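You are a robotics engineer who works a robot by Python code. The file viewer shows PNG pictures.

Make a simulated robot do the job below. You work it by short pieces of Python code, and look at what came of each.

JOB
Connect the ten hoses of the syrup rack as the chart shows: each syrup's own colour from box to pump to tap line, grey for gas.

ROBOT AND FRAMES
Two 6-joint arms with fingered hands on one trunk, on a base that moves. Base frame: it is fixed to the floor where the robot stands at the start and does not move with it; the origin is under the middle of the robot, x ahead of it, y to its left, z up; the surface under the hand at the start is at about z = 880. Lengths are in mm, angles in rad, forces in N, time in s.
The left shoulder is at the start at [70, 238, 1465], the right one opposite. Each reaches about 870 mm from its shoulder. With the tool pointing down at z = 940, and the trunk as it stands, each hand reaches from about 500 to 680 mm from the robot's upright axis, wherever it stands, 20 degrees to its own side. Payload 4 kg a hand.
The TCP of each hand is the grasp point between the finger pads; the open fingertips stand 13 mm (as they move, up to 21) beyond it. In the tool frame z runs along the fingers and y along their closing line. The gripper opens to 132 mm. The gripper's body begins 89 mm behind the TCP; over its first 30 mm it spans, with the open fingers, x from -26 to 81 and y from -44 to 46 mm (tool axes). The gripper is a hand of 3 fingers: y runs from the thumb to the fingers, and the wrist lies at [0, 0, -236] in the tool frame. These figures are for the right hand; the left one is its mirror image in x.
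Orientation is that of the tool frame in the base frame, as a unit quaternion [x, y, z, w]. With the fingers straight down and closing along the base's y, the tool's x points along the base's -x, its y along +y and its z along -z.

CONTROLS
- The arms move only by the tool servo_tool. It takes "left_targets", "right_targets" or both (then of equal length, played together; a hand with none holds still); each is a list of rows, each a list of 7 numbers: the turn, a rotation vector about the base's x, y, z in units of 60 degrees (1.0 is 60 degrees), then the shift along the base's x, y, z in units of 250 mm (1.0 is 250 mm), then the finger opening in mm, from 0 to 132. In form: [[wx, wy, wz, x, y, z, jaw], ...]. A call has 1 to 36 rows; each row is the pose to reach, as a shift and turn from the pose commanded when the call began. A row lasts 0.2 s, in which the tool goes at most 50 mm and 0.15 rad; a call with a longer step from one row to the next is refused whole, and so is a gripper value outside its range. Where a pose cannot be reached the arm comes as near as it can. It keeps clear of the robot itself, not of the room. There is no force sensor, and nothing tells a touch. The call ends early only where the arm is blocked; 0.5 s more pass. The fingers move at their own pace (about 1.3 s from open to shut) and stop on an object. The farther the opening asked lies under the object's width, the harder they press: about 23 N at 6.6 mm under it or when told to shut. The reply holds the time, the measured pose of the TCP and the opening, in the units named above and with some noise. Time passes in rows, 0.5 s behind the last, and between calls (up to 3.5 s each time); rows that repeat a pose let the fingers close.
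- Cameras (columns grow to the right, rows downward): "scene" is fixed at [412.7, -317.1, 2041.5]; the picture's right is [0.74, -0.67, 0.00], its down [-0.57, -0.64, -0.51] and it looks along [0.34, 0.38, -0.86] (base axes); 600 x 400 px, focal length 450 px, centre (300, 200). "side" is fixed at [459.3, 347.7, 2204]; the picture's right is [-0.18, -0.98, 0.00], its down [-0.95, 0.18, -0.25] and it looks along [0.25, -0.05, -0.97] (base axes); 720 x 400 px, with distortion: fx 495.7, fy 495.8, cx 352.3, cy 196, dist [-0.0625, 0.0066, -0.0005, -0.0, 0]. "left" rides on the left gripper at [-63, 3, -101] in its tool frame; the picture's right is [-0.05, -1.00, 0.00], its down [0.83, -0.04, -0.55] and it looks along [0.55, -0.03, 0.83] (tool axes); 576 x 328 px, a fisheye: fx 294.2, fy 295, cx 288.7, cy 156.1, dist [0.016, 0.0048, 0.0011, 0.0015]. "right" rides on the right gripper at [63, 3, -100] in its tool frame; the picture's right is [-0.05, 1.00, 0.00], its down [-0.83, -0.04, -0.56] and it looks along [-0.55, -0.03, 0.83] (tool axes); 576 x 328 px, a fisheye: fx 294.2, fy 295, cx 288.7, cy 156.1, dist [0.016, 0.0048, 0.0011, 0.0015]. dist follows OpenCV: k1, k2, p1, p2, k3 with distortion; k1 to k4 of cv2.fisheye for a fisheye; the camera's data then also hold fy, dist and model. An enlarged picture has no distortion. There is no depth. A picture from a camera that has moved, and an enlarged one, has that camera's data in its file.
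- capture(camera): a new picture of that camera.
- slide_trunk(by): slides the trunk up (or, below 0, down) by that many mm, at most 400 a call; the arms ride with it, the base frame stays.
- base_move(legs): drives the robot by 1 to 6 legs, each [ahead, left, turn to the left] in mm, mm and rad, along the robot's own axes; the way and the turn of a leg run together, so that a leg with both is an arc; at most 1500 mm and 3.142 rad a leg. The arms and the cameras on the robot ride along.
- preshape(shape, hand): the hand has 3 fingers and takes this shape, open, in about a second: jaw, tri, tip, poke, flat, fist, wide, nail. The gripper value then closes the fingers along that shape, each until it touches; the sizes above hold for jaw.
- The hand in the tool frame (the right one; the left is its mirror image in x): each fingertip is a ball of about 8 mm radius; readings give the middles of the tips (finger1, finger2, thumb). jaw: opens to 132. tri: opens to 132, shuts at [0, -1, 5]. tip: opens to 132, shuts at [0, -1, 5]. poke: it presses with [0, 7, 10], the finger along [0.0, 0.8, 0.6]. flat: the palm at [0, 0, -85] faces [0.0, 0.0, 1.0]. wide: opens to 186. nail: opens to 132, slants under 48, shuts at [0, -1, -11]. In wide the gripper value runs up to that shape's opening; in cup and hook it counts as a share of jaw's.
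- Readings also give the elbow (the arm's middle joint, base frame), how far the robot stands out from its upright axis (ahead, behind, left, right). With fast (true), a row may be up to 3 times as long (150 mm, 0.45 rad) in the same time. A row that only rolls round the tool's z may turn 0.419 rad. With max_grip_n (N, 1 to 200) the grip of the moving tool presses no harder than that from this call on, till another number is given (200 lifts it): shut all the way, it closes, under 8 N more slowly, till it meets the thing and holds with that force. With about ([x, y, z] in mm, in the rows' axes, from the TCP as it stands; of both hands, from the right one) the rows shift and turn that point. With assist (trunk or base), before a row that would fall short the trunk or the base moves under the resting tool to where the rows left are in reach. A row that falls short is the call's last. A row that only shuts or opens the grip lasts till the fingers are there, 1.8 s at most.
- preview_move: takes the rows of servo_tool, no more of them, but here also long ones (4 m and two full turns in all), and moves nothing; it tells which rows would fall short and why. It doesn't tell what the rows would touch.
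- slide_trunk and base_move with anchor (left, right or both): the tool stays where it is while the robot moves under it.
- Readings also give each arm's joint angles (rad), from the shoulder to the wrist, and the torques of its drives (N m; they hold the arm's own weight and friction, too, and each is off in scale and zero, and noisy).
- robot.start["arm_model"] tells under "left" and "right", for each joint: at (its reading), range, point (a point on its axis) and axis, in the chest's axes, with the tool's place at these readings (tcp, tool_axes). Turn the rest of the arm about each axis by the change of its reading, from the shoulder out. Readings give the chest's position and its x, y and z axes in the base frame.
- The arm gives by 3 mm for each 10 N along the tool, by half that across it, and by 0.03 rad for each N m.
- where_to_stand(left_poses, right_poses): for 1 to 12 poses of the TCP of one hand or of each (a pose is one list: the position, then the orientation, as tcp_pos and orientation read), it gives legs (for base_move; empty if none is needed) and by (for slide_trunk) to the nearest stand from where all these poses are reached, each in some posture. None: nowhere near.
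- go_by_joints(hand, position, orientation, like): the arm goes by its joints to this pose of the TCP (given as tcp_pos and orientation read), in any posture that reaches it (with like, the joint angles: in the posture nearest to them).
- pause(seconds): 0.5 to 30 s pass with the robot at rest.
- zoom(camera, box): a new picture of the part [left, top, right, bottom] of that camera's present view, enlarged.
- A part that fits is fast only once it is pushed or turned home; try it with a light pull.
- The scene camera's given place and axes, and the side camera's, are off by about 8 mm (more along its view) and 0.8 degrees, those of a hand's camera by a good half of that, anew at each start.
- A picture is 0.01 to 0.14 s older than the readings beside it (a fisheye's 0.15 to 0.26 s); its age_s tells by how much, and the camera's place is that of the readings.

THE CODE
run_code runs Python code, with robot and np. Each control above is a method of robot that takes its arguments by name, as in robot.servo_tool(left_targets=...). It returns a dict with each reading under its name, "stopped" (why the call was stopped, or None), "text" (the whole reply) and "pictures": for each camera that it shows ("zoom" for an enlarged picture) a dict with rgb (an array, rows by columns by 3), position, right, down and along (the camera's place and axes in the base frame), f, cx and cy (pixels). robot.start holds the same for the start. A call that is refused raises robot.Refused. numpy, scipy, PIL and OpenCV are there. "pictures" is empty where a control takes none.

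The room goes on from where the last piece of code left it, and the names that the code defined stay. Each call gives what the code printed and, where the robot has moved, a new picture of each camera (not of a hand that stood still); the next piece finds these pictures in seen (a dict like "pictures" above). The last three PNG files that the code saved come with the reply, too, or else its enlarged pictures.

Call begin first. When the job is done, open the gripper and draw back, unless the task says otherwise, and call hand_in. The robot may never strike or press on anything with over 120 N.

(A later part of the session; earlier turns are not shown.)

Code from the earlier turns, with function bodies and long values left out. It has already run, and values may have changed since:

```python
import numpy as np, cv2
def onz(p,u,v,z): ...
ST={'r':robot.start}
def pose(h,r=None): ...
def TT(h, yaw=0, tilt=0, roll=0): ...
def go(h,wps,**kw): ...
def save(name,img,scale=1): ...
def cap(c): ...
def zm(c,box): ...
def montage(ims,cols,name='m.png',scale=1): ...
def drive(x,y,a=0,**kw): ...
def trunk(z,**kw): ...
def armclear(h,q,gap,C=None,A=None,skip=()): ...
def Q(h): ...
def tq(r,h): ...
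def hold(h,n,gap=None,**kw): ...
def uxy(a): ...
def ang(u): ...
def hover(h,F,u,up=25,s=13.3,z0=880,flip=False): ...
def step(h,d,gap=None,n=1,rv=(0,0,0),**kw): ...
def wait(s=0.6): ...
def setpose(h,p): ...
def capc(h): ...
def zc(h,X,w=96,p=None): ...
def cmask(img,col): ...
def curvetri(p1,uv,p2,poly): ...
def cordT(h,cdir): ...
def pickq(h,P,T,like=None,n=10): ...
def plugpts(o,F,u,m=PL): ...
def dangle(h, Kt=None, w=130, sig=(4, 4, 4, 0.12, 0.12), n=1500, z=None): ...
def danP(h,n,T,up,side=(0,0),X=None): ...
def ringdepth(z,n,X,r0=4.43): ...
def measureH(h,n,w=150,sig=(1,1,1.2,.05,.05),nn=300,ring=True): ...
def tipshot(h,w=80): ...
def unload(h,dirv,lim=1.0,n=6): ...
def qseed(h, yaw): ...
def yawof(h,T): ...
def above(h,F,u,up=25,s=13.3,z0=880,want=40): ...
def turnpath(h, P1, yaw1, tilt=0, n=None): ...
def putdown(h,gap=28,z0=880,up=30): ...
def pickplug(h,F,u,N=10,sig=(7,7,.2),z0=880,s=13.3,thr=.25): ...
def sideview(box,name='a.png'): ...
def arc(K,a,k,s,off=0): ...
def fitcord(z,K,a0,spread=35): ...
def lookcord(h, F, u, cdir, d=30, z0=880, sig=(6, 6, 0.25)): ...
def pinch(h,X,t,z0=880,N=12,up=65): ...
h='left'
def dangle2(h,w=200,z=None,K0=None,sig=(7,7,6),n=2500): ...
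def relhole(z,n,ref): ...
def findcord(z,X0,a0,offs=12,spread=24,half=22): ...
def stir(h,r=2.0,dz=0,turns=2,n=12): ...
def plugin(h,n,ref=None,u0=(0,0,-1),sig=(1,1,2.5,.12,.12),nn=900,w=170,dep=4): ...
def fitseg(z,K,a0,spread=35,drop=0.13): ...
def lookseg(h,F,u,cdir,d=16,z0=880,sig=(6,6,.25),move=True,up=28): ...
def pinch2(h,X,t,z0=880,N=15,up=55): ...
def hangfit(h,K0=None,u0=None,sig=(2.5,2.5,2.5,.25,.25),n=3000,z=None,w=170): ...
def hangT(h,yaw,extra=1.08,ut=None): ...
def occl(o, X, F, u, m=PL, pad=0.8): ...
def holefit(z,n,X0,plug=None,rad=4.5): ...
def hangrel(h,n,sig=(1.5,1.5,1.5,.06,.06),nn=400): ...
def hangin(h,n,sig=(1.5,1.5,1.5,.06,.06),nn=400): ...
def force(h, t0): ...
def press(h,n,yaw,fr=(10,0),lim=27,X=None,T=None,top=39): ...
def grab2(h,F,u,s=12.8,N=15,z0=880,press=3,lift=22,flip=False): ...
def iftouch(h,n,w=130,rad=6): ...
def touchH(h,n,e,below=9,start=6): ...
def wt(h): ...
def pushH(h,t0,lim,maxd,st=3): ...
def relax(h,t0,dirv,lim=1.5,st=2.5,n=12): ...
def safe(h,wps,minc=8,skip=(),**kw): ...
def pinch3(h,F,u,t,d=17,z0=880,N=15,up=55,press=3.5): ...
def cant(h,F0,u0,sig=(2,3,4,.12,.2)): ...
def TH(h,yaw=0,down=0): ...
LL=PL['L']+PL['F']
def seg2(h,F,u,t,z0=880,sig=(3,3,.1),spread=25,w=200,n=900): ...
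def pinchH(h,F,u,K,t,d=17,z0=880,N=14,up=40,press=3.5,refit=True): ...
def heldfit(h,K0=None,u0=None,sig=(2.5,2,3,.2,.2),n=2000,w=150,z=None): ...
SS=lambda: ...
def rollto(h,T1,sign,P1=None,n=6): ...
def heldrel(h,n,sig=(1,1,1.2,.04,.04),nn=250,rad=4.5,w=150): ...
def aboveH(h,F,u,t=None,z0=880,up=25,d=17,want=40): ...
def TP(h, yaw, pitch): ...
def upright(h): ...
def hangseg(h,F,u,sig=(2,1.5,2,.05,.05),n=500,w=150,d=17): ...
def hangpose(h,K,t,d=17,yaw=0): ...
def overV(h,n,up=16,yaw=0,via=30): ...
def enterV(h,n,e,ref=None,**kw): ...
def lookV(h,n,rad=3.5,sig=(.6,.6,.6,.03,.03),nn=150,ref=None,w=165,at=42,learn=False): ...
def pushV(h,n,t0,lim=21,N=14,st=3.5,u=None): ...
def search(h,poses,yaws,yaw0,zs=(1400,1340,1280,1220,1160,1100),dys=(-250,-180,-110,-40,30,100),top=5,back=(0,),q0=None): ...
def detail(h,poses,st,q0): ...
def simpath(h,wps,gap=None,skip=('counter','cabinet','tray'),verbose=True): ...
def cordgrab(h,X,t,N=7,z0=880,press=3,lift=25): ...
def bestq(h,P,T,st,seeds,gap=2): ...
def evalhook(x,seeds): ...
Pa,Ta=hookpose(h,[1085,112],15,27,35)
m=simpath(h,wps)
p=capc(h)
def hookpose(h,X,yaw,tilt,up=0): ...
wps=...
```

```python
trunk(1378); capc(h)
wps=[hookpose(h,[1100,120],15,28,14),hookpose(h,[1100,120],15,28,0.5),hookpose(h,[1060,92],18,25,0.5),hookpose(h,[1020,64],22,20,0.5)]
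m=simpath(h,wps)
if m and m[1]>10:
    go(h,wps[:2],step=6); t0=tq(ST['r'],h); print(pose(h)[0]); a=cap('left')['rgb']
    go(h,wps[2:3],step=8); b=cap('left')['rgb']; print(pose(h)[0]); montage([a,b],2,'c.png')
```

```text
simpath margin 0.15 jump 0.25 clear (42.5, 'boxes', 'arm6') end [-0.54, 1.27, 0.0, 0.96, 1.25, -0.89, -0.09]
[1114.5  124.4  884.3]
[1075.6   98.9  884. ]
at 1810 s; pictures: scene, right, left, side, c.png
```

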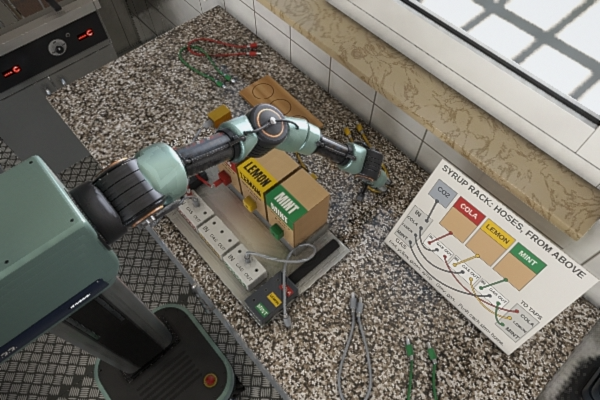

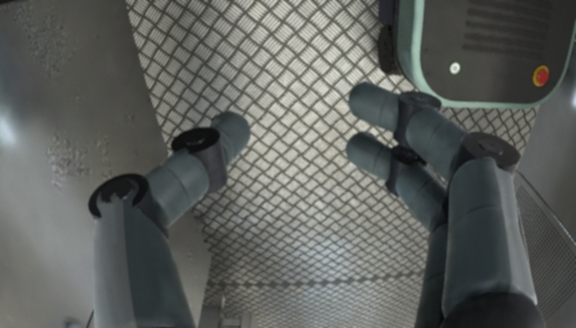

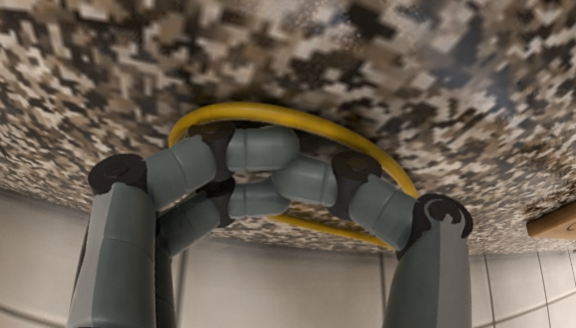

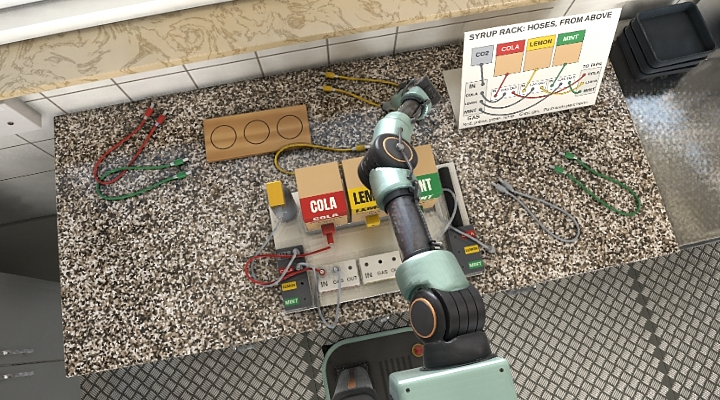

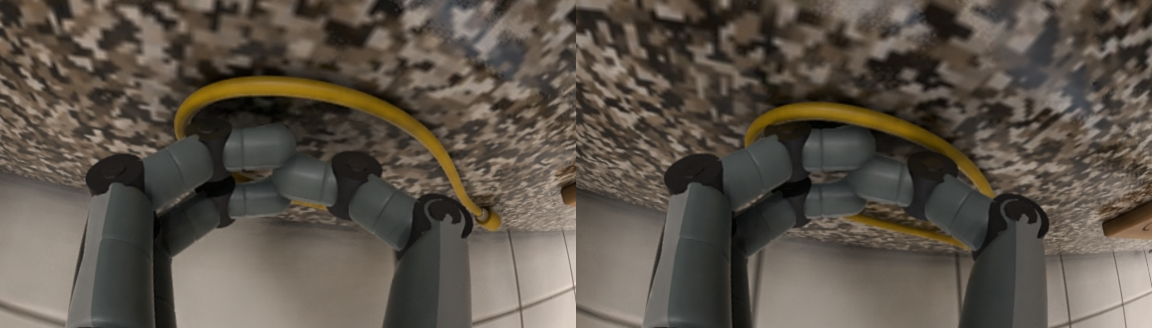

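```python
capc(h); wps=[hookpose(h,[1020,64],22,22,0.5),hookpose(h,[985,40],28,18,0.5)]
m=simpath(h,wps)
if m and m[1]>10:
    go(h,wps,step=8); a=cap('left')['rgb']; P,T=pose(h)
    step(h,[6,4,4],n=2); trunk(1420); b=cap('left')['rgb']; print(pose(h)[0]); montage([a,b],2,'c.png')
```

```text
simpath margin 0.17 jump 0.07 clear (31.7, 'boxes', 'arm7') end [-0.54, 1.28, 0.0, 1.08, 1.22, -0.97, 0.12]
[1002.3   54.6  925.6]
at 1819 s; pictures: scene, right, left, side, c.png
```

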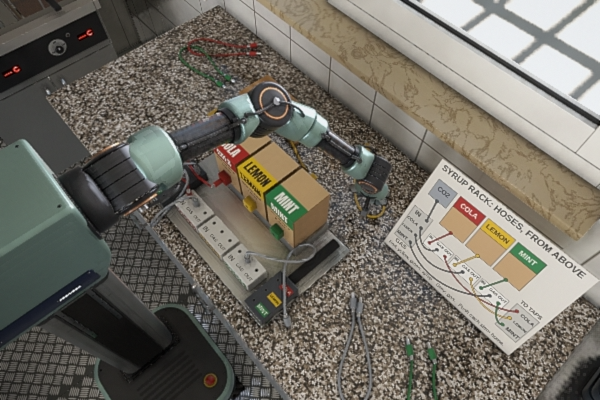

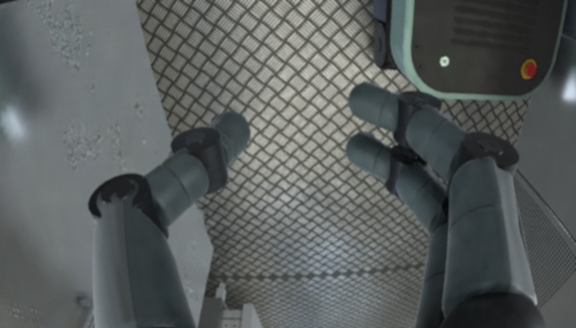

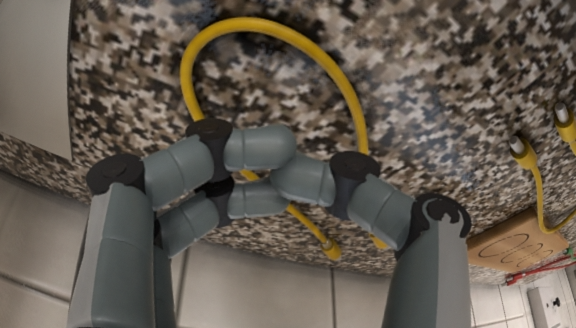

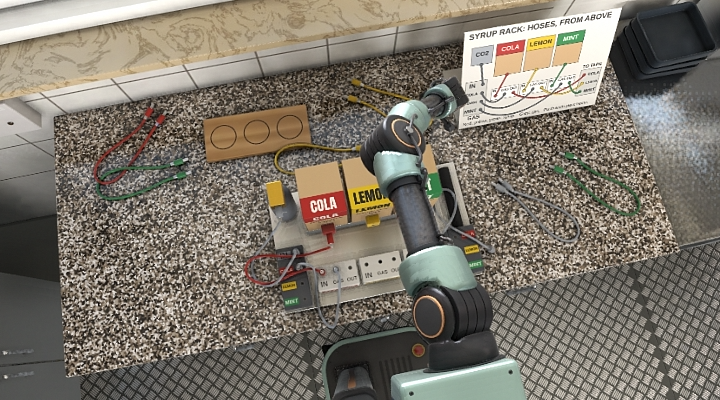

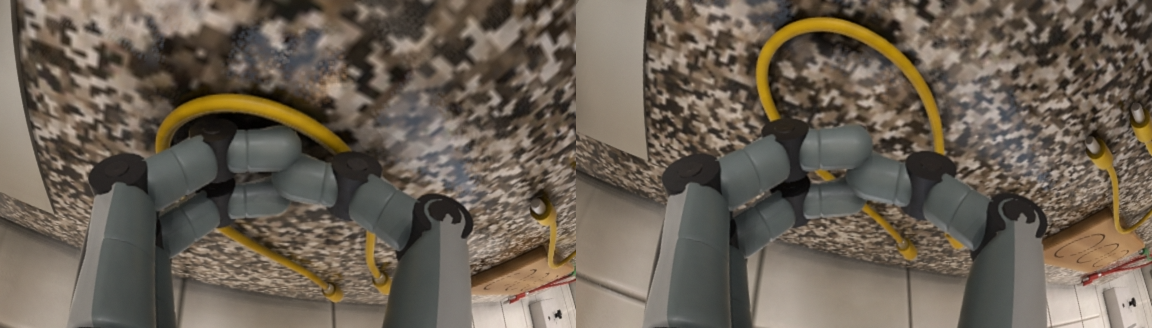

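```python
p=capc(h); pts=[onz(p,a,b,883.5) for a,b in [(245,24),(300,42),(335,72),(355,110),(364,150),(187,70),(195,110)]]
for q in pts: print(q)
X0=pts[3]*.5+pts[4]*.5; a0=ang(pts[4]-pts[3]); print(X0,a0)
X,t,sc,im=findcord(zc(h,X0,150),X0,a0)
P,T=hover(h,X,t,28,0); print(P,simpath(h,[(P,T)],gap=20)); print(simpath(h,[(P,T),(P-[0,0,31],T)],gap=20)); save('c.png',im)
```

```text
[980.3  21.3 883.5]
[976.   46.6 883.5]
[980.8  69.8 883.5]
[994.6  94.2 883.5]
[1017.3  121.6  883.5]
[1016.4    6.4  883.5]
[1040.4   18.8  883.5]
[1006.   107.9  883.5] 50.27640039607372
findcord [1005.3  108.5  883.5] 49 0.54
simpath margin 0.15 jump 0.1 clear (53.4, 'chart2', [-12.0, 49.0, -38.0]) end [-0.46, 1.2, 0.0, 0.66, 1.75, -1.01, -0.2]
[1005.3  108.5  905. ] (np.float64(0.15407931071143444), 53.4)
simpath margin -0.01 jump 0.19 clear (53.4, 'chart2', [-12.0, 49.0, -38.0]) end [-0.13, 1.07, 0.0, 0.39, 1.49, -1.06, -0.34]
(np.float64(-0.011015219605597981), 53.4)
at 1822 s; pictures: c.png
```

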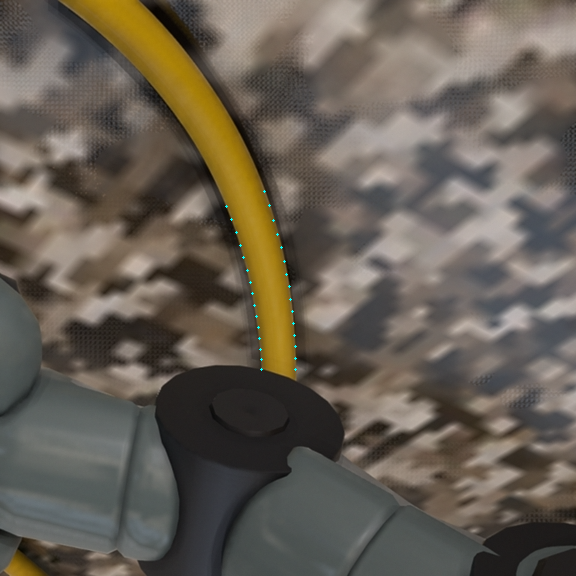

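```python
go(h,[(P+[0,0,22],T)],gap=20,step=20); trunk(1398); wait(.5)
X,t,sc,im=findcord(zc(h,X,150),X,ang(t),offs=6,spread=9)
cordgrab(h,X,t,lift=35)
wps=[([965,55,925],TT(h,48,0)),([920,15,930],TT(h,48,0)),([885,-30,935],TT(h,48,0)),([850,-75,935],TT(h,45,0)),([790,-150,915],TT(h,35,0))]
print(simpath(h,wps)); save('c.png',cap('left')['rgb'])
```

```text
findcord [1005.4  108.4  883.5] 49 0.55
down at 876.1 [[-11.6, 6.9, -11.4], [11.2, 5.1, -10.5], [-0.1, -11.0, -11.7]]
no IK at [975.4  68.3 920.9]
None
at 1833 s; pictures: scene, right, left, side, c.png
```

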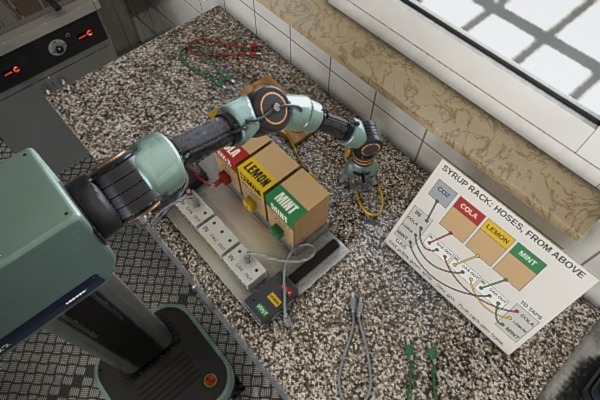

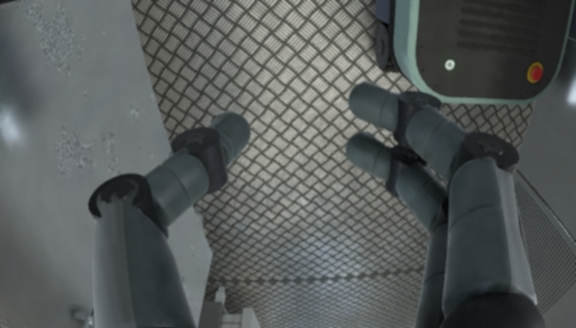

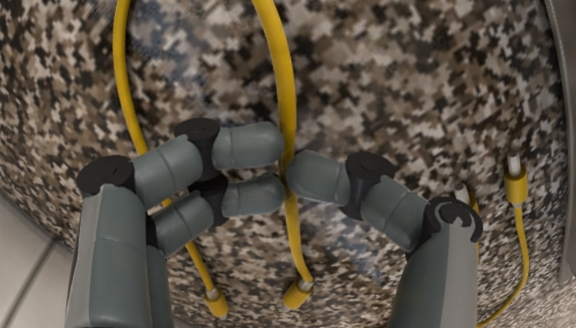

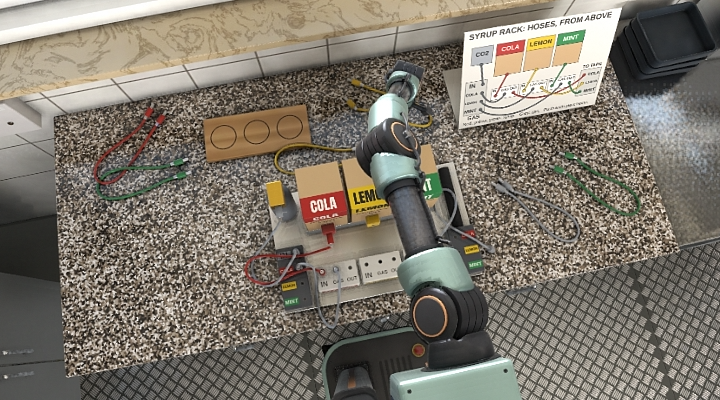

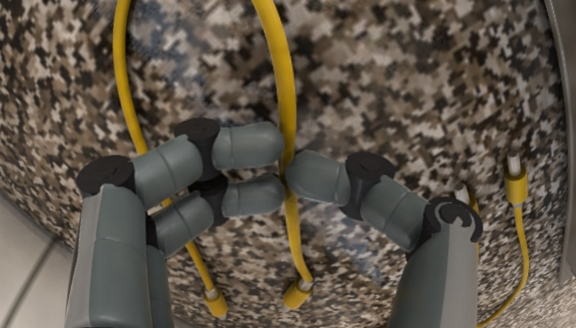

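```python
trunk(1425); capc(h)
wps=[([960,85,925],TT(h,46,0)),([915,35,925],TT(h,44,0)),([880,-20,930],TT(h,40,0)),([845,-65,935],TT(h,35,0)),([790,-110,925],TT(h,25,0))]
m=simpath(h,wps)
if not m or m[0]<0.03:
    trunk(1445,anchor='left'); m=simpath(h,wps)
print(pose(h)[0])
```

```text
no IK at [975.7  92.8 928.4]
simpath margin 0.09 jump 0.11 clear (14.2, 'boxes', [-0.0, -45.0, -38.0]) end [-0.12, 0.92, 0.0, 1.36, 0.95, -1.33, 0.26]
[1007.3  107.7  935.1]
at 1836 s; pictures: scene, right, left, side
```

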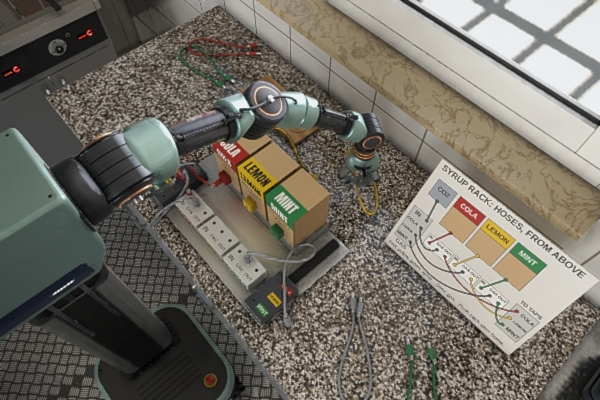

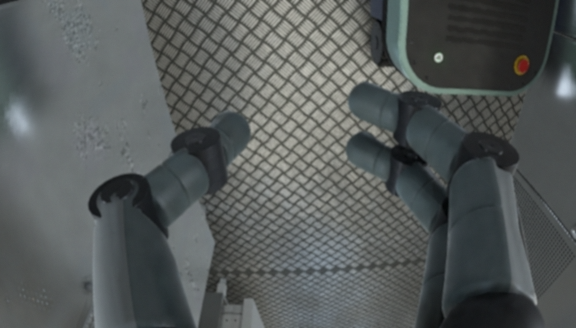

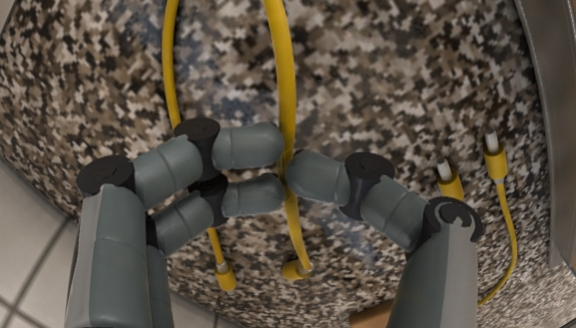

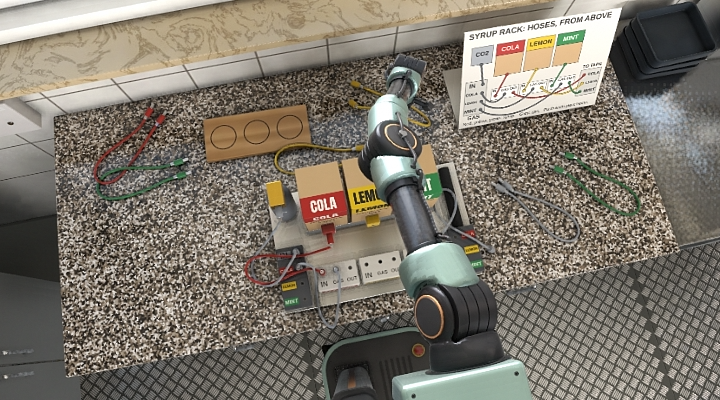

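```python
wps=[([962,82,925],TT(h,46,0)),([920,30,925],TT(h,44,0)),([882,-25,930],TT(h,40,0)),([845,-70,930],TT(h,35,0)),([790,-100,920],TT(h,22,0))]
go(h,wps,step=15); a=cap('left')['rgb']
wps=[([730,-105,912],TT(h,12,0)),([665,-100,910],TT(h,6,0))]
print(simpath(h,wps)); z=sideview([400,60,700,300])
```

```text
simpath margin 0.53 jump 0.05 clear (32.9, 'taps', [-0.0, -45.0, -38.0]) end [-0.21, 0.72, 0.0, 1.69, 0.71, -1.45, 0.18]
(np.float64(0.5320540754704047), 32.9)
at 1842 s; pictures: scene, left, side, a.png
```

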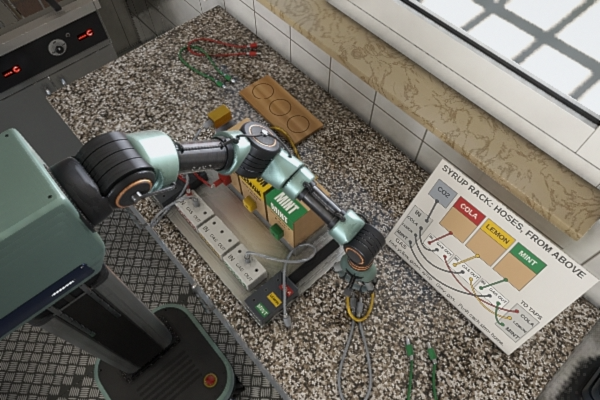

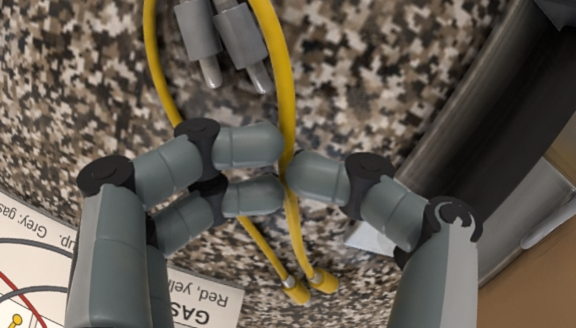

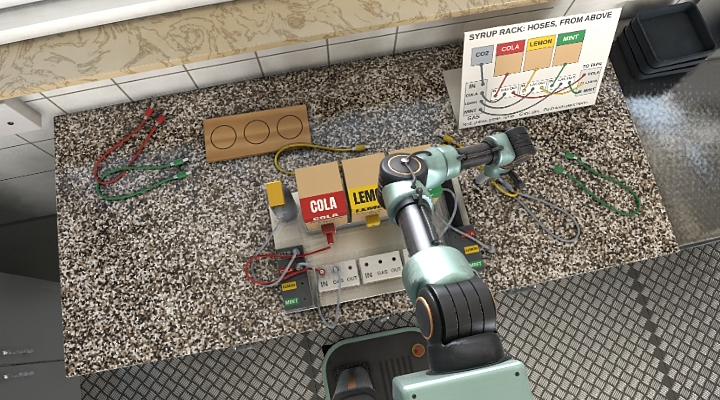

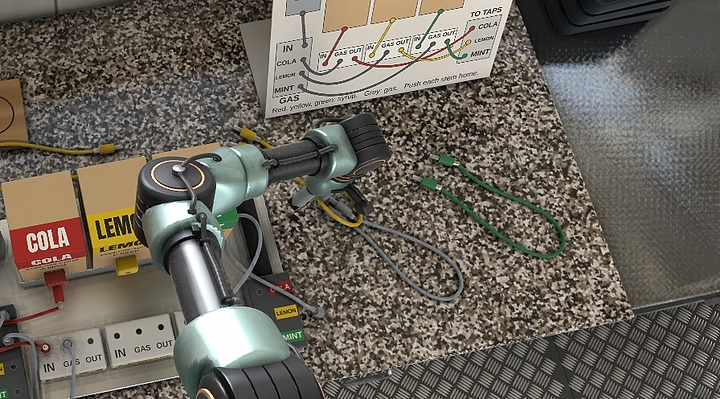

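```python
wps=[([820,-125,925],TT(h,55,0)),([845,-160,912],TT(h,80,0))]
m=simpath(h,wps)
if m and m[1]>10:
    go(h,wps,step=15); a=cap('left')['rgb']; save('c.png',a)
z=sideview([400,60,700,300])
```

```text
simpath margin 0.47 jump 0.06 clear (41.8, 'chart1', [12.0, 45.0, -38.0]) end [0.28, 0.79, 0.0, 0.87, 0.77, -1.35, 0.91]
at 1844 s; pictures: scene, left, side, c.png, a.png
```

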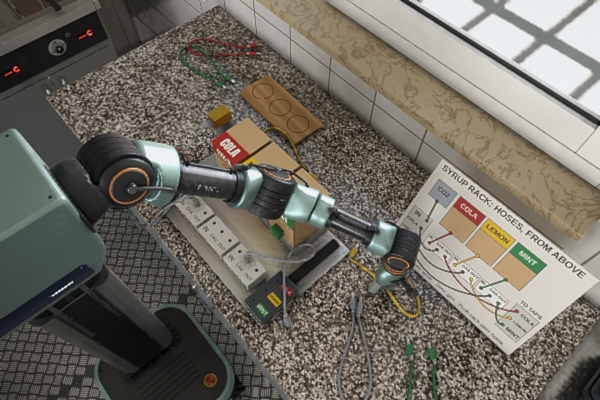

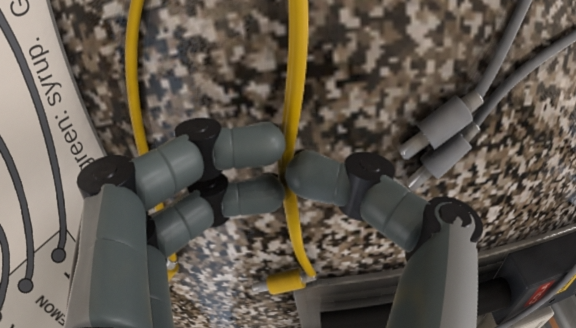

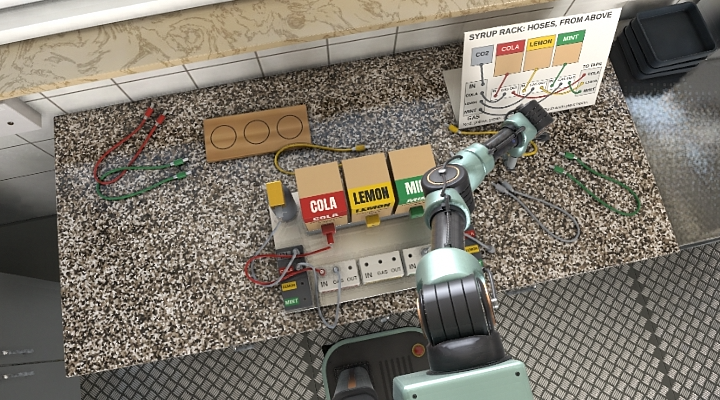

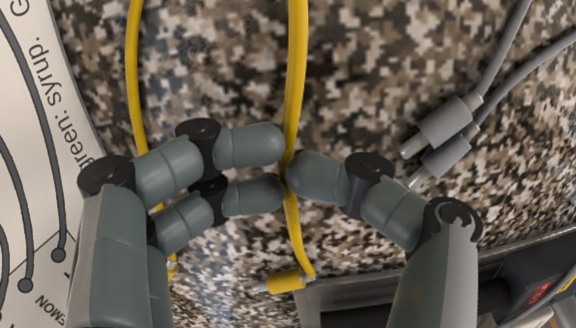

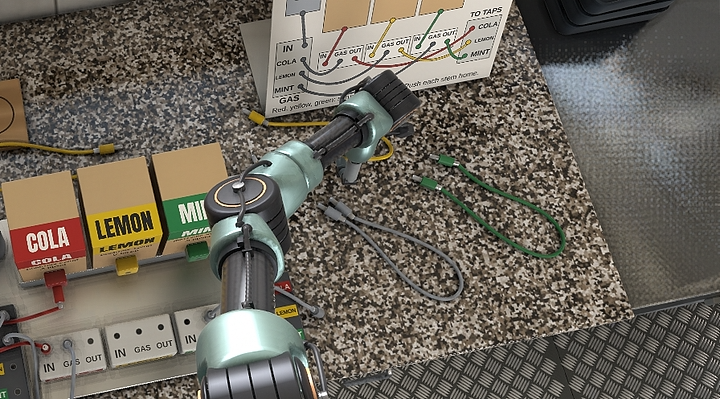

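```python
putdown(h,gap=24,up=40)
wps=[([780,-180,925],TT(h,55,0)),([715,-200,915],TT(h,45,0))]
m=simpath(h,wps); go(h,wps,step=25); wait(.5); p=capc(h); save('c.png',p['rgb'],2)
```

```text
simpath margin 0.5 jump 0.06 clear (47.4, 'chart1', [12.0, 49.0, -38.0]) end [0.22, 0.6, 0.0, 1.23, 0.59, -1.51, 0.59]
at 1851 s; pictures: scene, left, side, c.png
```

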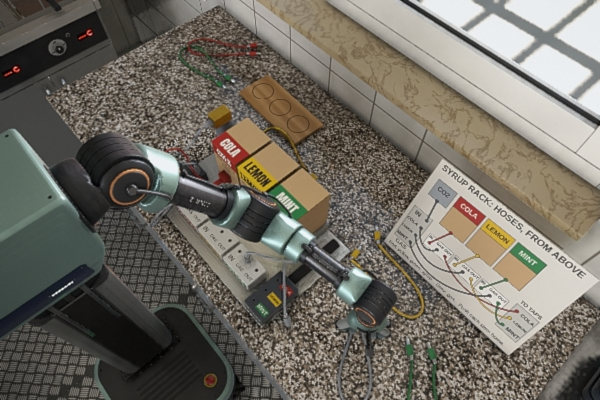

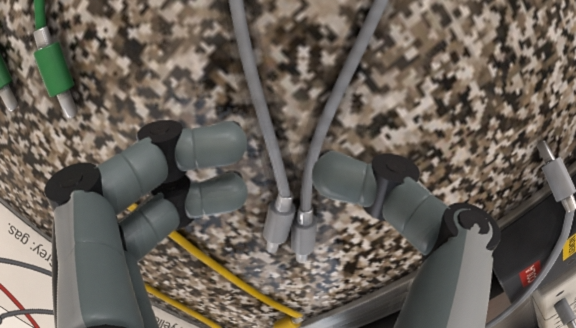

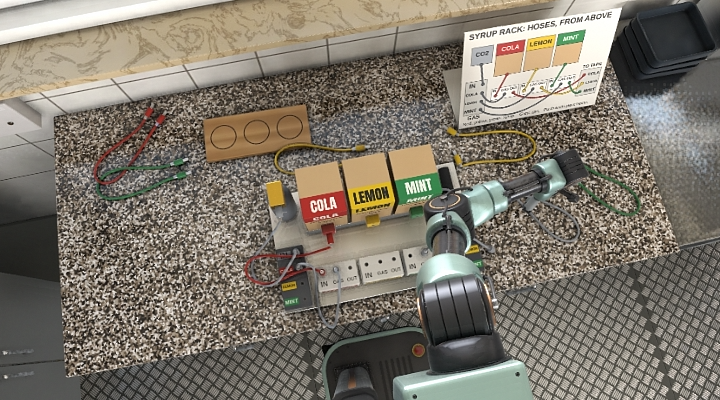

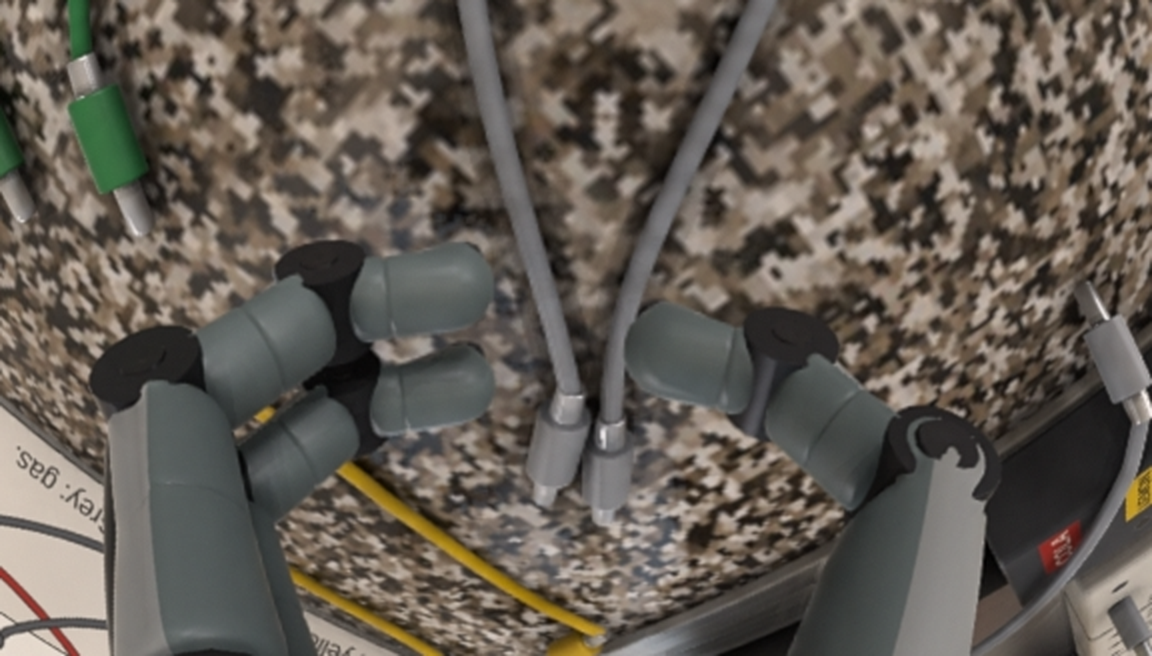

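```python
A_=[onz(p,a/2,b/2,884) for a,b in [(568,392),(540,280),(510,180),(490,100),(473,10)]]; B_=[onz(p,a/2,b/2,884) for a,b in [(612,420),(630,300),(680,180),(720,100),(760,10)]]
for a,b in zip(A_,B_): print(a,b,np.linalg.norm(a-b).round())
X0=(A_[2]+A_[3])/2; a0=ang(A_[2]-A_[3])
X,t,sc,im=findcord(zc(h,X0,150),X0,a0,offs=5,spread=9)
P,T=hover(h,X,t,22,0); go(h,[(P,T)],gap=15,step=15); wait(.5)
X,t,sc,im=findcord(zc(h,X,150),X,ang(t),offs=4,spread=6); save('a.png',im)
cordgrab(h,X,t,lift=10,N=7)
n_=uxy(ang(t)-90); step(h,n_*22,n=4,rv=(0,0,-.25)); save('c.png',cap('left')['rgb'])
```

```text
[ 747.8 -162.9  884. ] [ 745.7 -145.1  884. ] 18.0
[ 727. -196.  884.] [ 713.7 -175.4  884. ] 25.0
[ 713.1 -220.7  884. ] [ 683.  -193.4  884. ] 41.0
[ 702.5 -237.7  884. ] [ 663.6 -202.8  884. ] 52.0
[ 690.7 -254.9  884. ] [ 643.4 -213.6  884. ] 63.0
findcord [ 707.6 -229.1  884. ] 59 0.64
findcord [ 707.7 -229.2  884. ] 59 0.53
down at 877.7 [[-12.2, 5.0, -10.3], [11.5, 7.1, -10.1], [0.1, -10.1, -11.0]]
at 1859 s; pictures: scene, left, side, a.png, c.png
```

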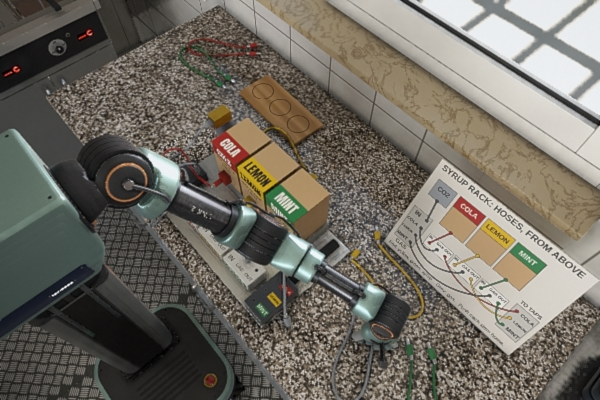

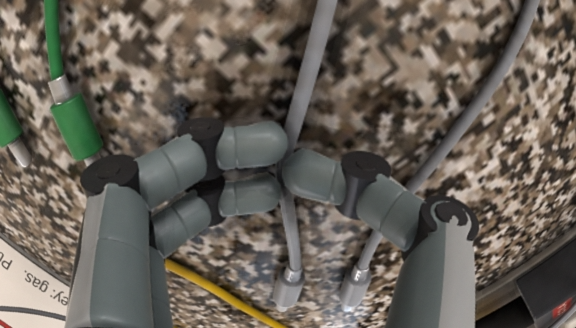

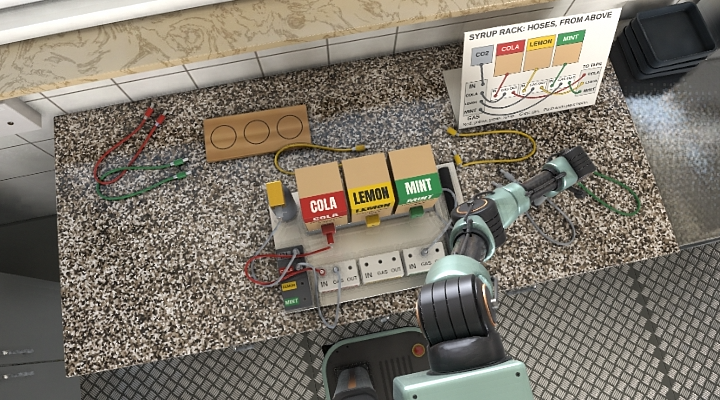

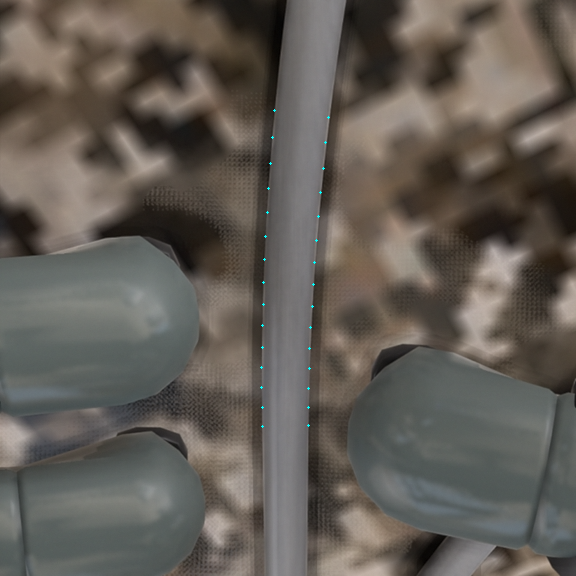

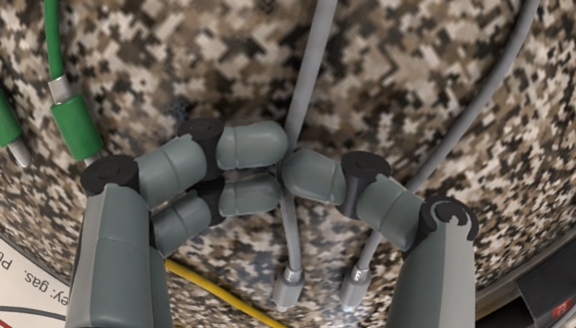

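```python
putdown(h,gap=20,up=45); p=capc(h); save('a.png',p['rgb'],1.5); pg=p
trunk(1488)
wps=[([560,-240,1000],TT(h,-10,0)),([440,-350,1030],TT(h,-70,25)),([380,-450,1100],TT(h,-90,55))]
m=simpath(h,wps)
if m and m[0]>.03: go(h,wps,step=40); wait(.5); save('c.png',cap('left')['rgb'],2)
```

```text
simpath margin -0.08 jump 0.08 clear (123.2, 'boxes', 'arm3') end [0.33, -0.2, 0.0, 1.44, -0.22, -0.82, -1.54]
at 1864 s; pictures: scene, right, left, side, a.png
```

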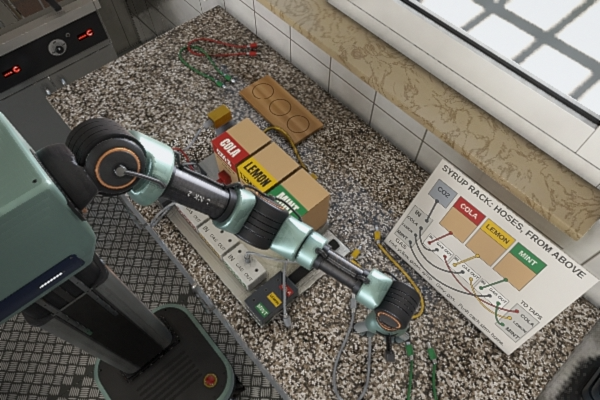

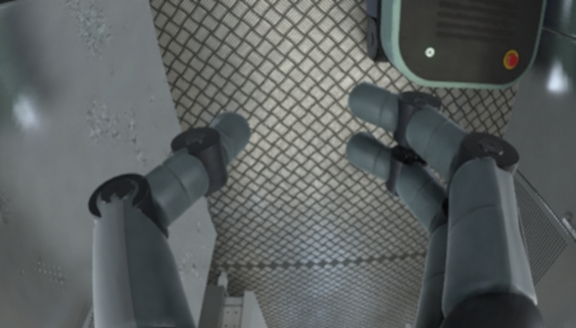

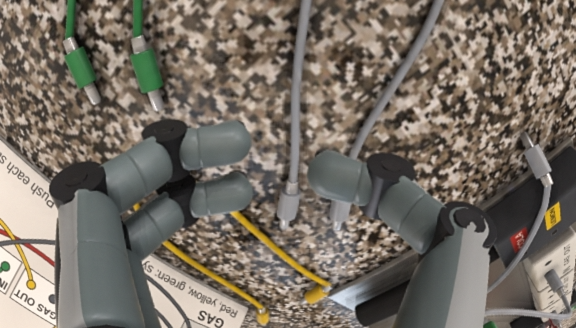

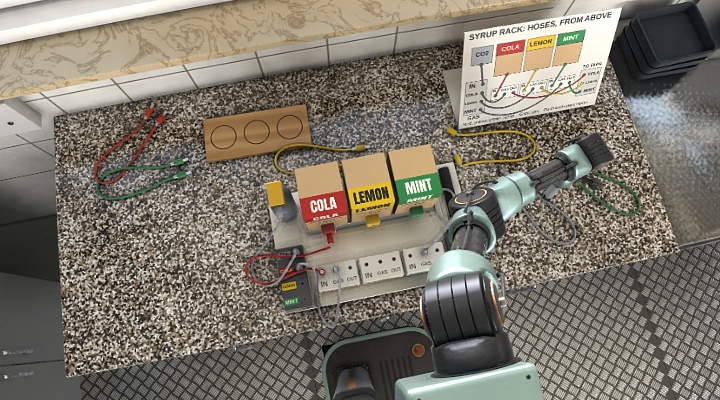

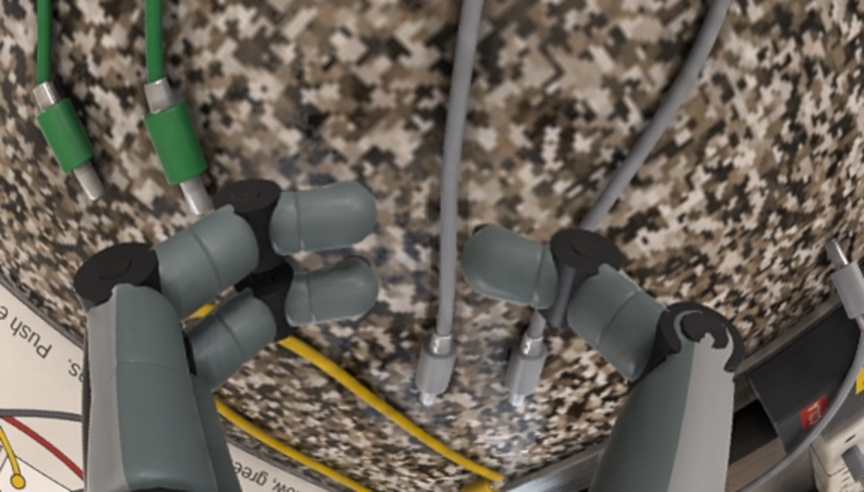

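```python
wps=[([580,-240,1000],TT(h,-10,0)),([500,-350,1030],TT(h,-70,25)),([480,-450,1100],TT(h,-100,55))]
m=simpath(h,wps)
if m and m[0]>.0: go(h,wps,step=40); wait(.5); pa=capc(h); save('c.png',pa['rgb'],2)
```

```text
simpath margin 0.14 jump 0.09 clear (123.1, 'boxes', 'arm3') end [0.34, 0.14, 0.0, 1.44, 0.36, -0.84, -1.83]
at 1870 s; pictures: scene, left, side, c.png
```

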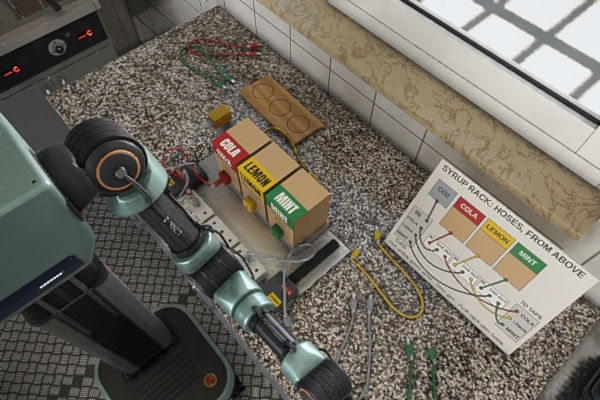

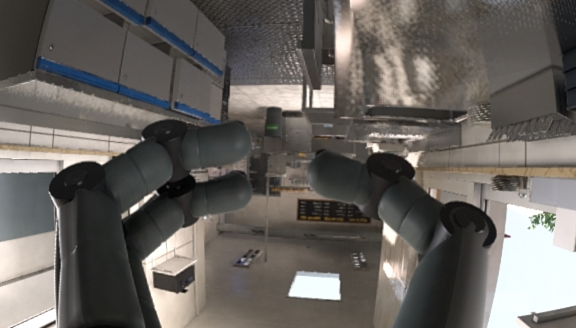

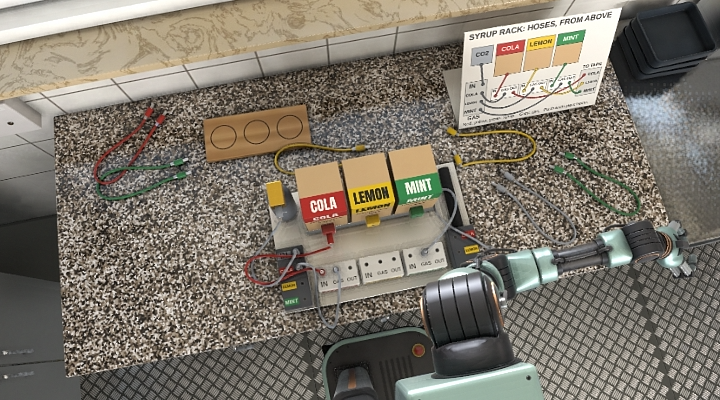

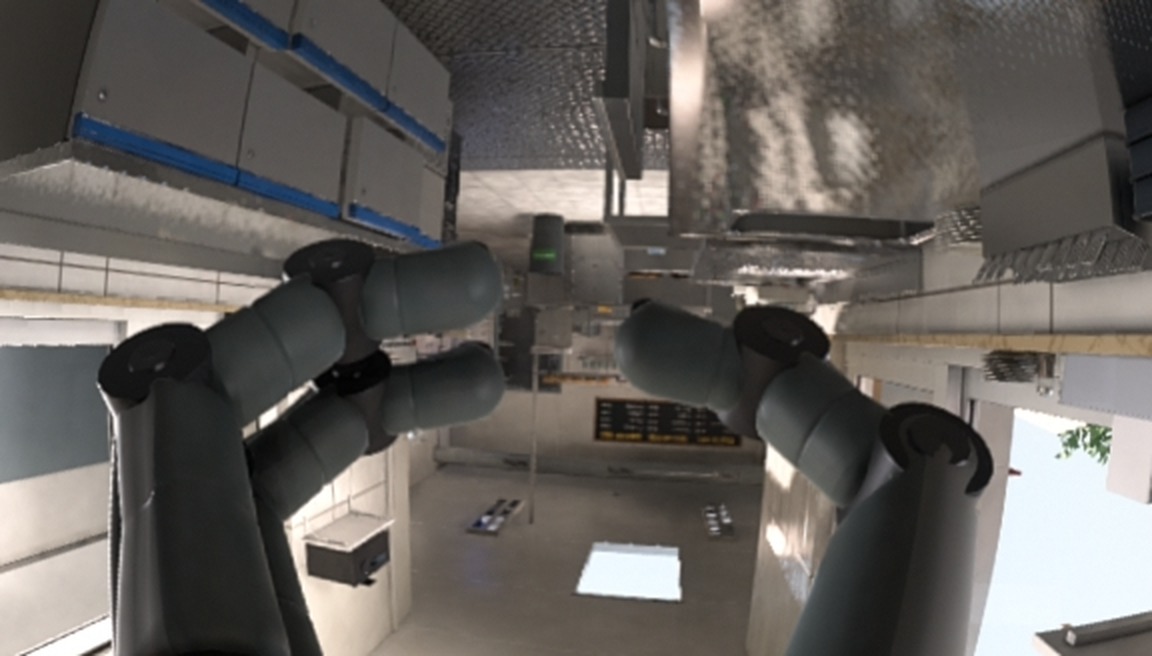

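```python
for n_,px,zz in [('opp floor',(385,5),0),('opp floor',(448,75),0),('opp top',(70,145),880),('opp top',(300,225),880),('proj',(610,5),0),('proj',(595,98),0),('proj',(622,178),0),('proj hi',(595,98),500),('proj hi',(622,178),700),('table edge',(668,5),880),('table edge',(670,220),880)]:
    print(n_,onz(pa,px[0]/2,px[1]/2,zz))
save('c.png',zm('left',[240,0,380,110])['rgb'][::-1,::-1])
```

```text
opp floor [ -458.3 -1989.9     0. ]
opp floor [ -448.1 -2623.6     0. ]
opp top [-295.6 -819.9  880. ]
opp top [ -353.  -1523.6   880. ]
proj [  317.7 -2120.4     0. ]
proj [  169.  -2964.4     0. ]
proj [  195.1 -4452.      0. ]
proj hi [  319.8 -1775.7   500. ]
proj hi [  389.6 -1847.2   700. ]
table edge [ 505.3 -699.8  880. ]
table edge [  514.4 -1494.2   880. ]
at 1870 s; pictures: c.png
```

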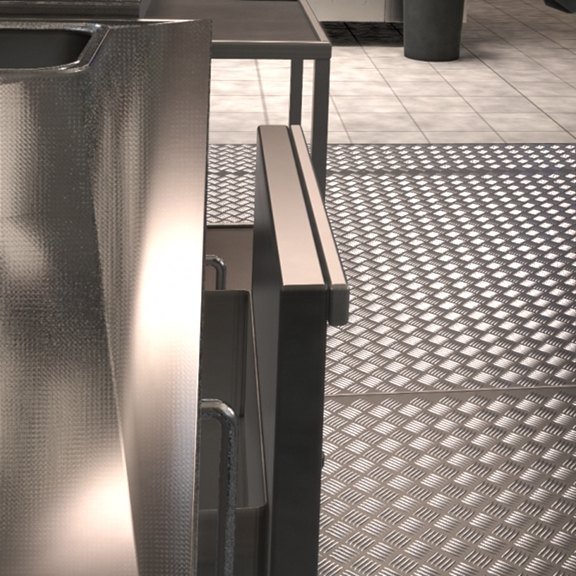

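```python
pr=cap('right'); print(pr['position'])
for px in [(152,3),(180,130),(212,245)]:
    print(px,[onz(pr,px[0],px[1],zz) for zz in (0,100)])
save('c.png',pr['rgb'],2)
```

```text
[-196.6  254.   844.6]
(152, 3) [array([-592.4,  246.9,    0. ]), array([-545.6,  247.8,  100. ])]
(180, 130) [array([-586.5, -178.4,    0. ]), array([-540.3, -127.2,  100. ])]
(212, 245) [array([-598.4, -771.3,    0. ]), array([-550.8, -649.9,  100. ])]
at 1870 s; pictures: c.png
```

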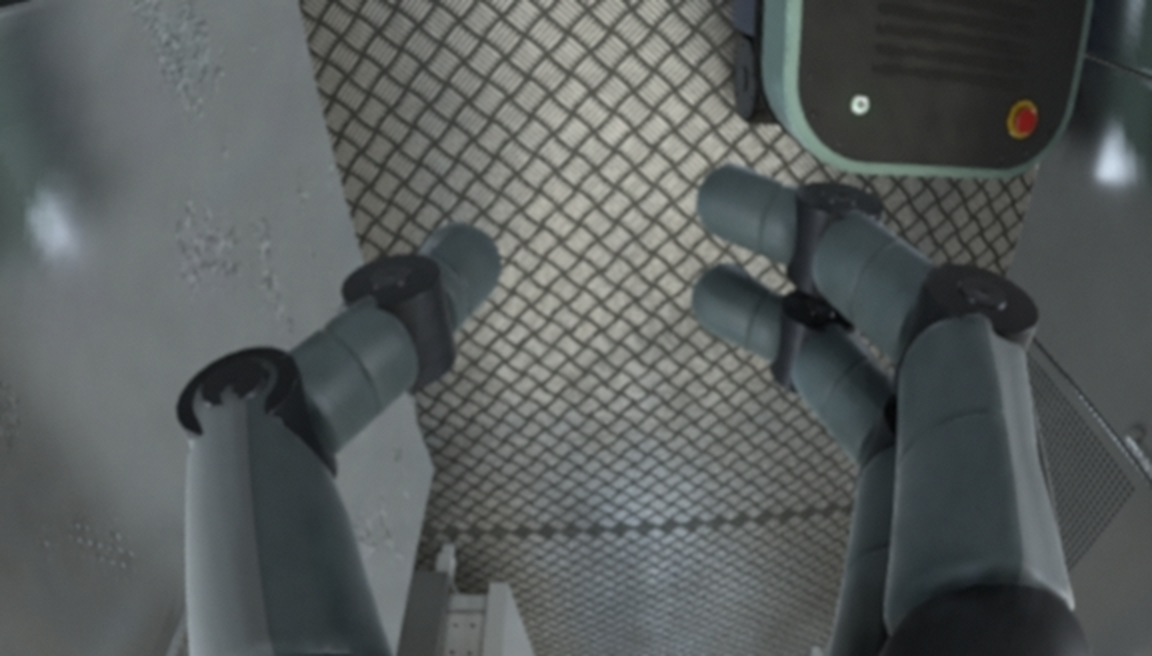

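```python
wps=[([500,-350,1030],TT(h,-70,25)),([500,-270,1005],TT(h,-45,5))]
go(h,wps,step=40)
for s in [(100,0,-90),(100,0,-45),(100,-300,-45),(100,-300,-20),(100,-450,-20),(100,-450,0)]:
    r=drive(*s); print(pose(h)[0],armclear(h,Q(h),20)); assert not r['stopped']
F0=onz(pg,434/1.5,392/1.5,888); K0=onz(pg,443/1.5,333/1.5,888); F1=onz(pg,522/1.5,392/1.5,888); K1=onz(pg,537/1.5,335/1.5,888); print(F0,K0,ang(F0-K0),F1,K1,ang(F1-K1))
```

```text
base [100.2, 4.9, -1.566] None
[ 381.5 -525.7 1003.8] (139.5, 'counter', [-0.0, -18.0, 4.0])
base [104.0, -0.9, -0.779] None
[ 672.7 -174.8 1005.5] (113.7, 'counter', [-12.0, 18.0, 4.0])
base [97.4, -298.4, -0.773] None
[ 671.3 -470.1 1004.7] (114.3, 'counter', [-12.0, 18.0, 4.0])
base [102.3, -302.8, -0.358] None
[ 694.  -226.4 1005. ] (114.3, 'counter', [-12.0, 18.0, 4.0])
base [100.6, -450.8, -0.356] None
[ 692.  -376.  1005.4] (113.7, 'counter', [-12.0, 18.0, 4.0])
base [100.6, -448.3, -0.007] None
[ 629.8 -175.8 1006.3] (113.2, 'counter', [-12.0, 18.0, 4.0])
[ 805.7 -147.8  888. ] [ 773.4 -177.3  888. ] 42.38704476402263 [ 773.7 -115.2  888. ] [ 743.9 -146.4  888. ] 46.2671892233276
at 1887 s; pictures: scene, right, left, side
```

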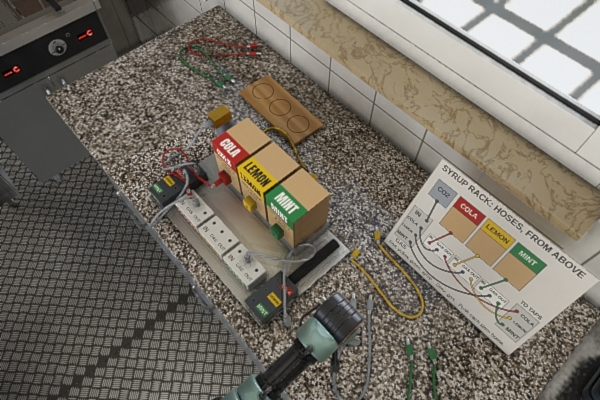

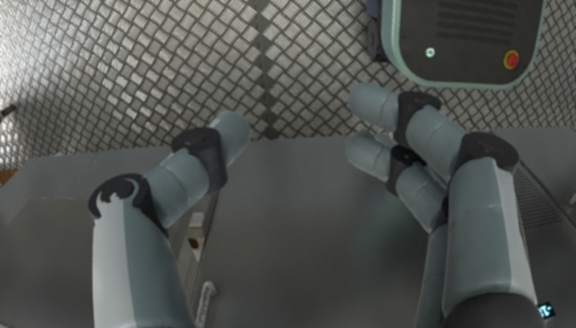

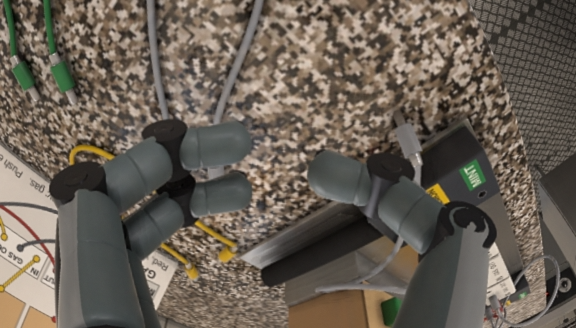

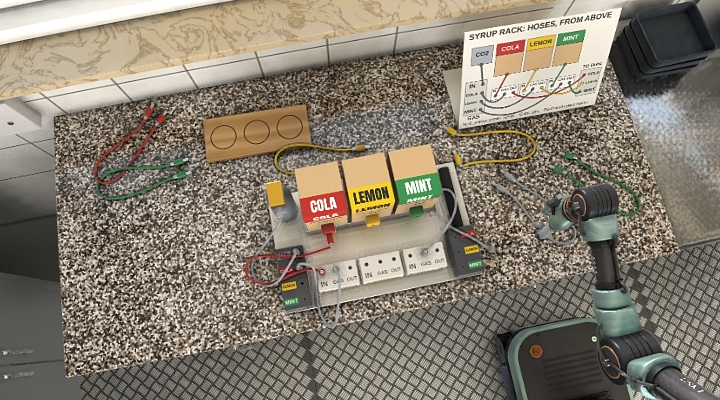

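```python
drive(215,-440,0); trunk(1420); hold(h,2,gap=14)
u0=uxy(45); F0=K1+LL*u0
aboveH(h,F0,u0); trunk(1380,anchor='left')
F,u,K,t,sc,im=seg2(h,F0,u0,-u0,sig=(6,6,.15),n=2000); save('a.png',im)
```

```text
base [215.6, -442.5, -0.005] None
seg2: F [ 766.1 -126.2  888.6] 45 uz 0.01 0.346 K [ 740.9 -152.1  888.2] cord -143 0.54
at 1896 s; pictures: scene, right, left, side, a.png
```

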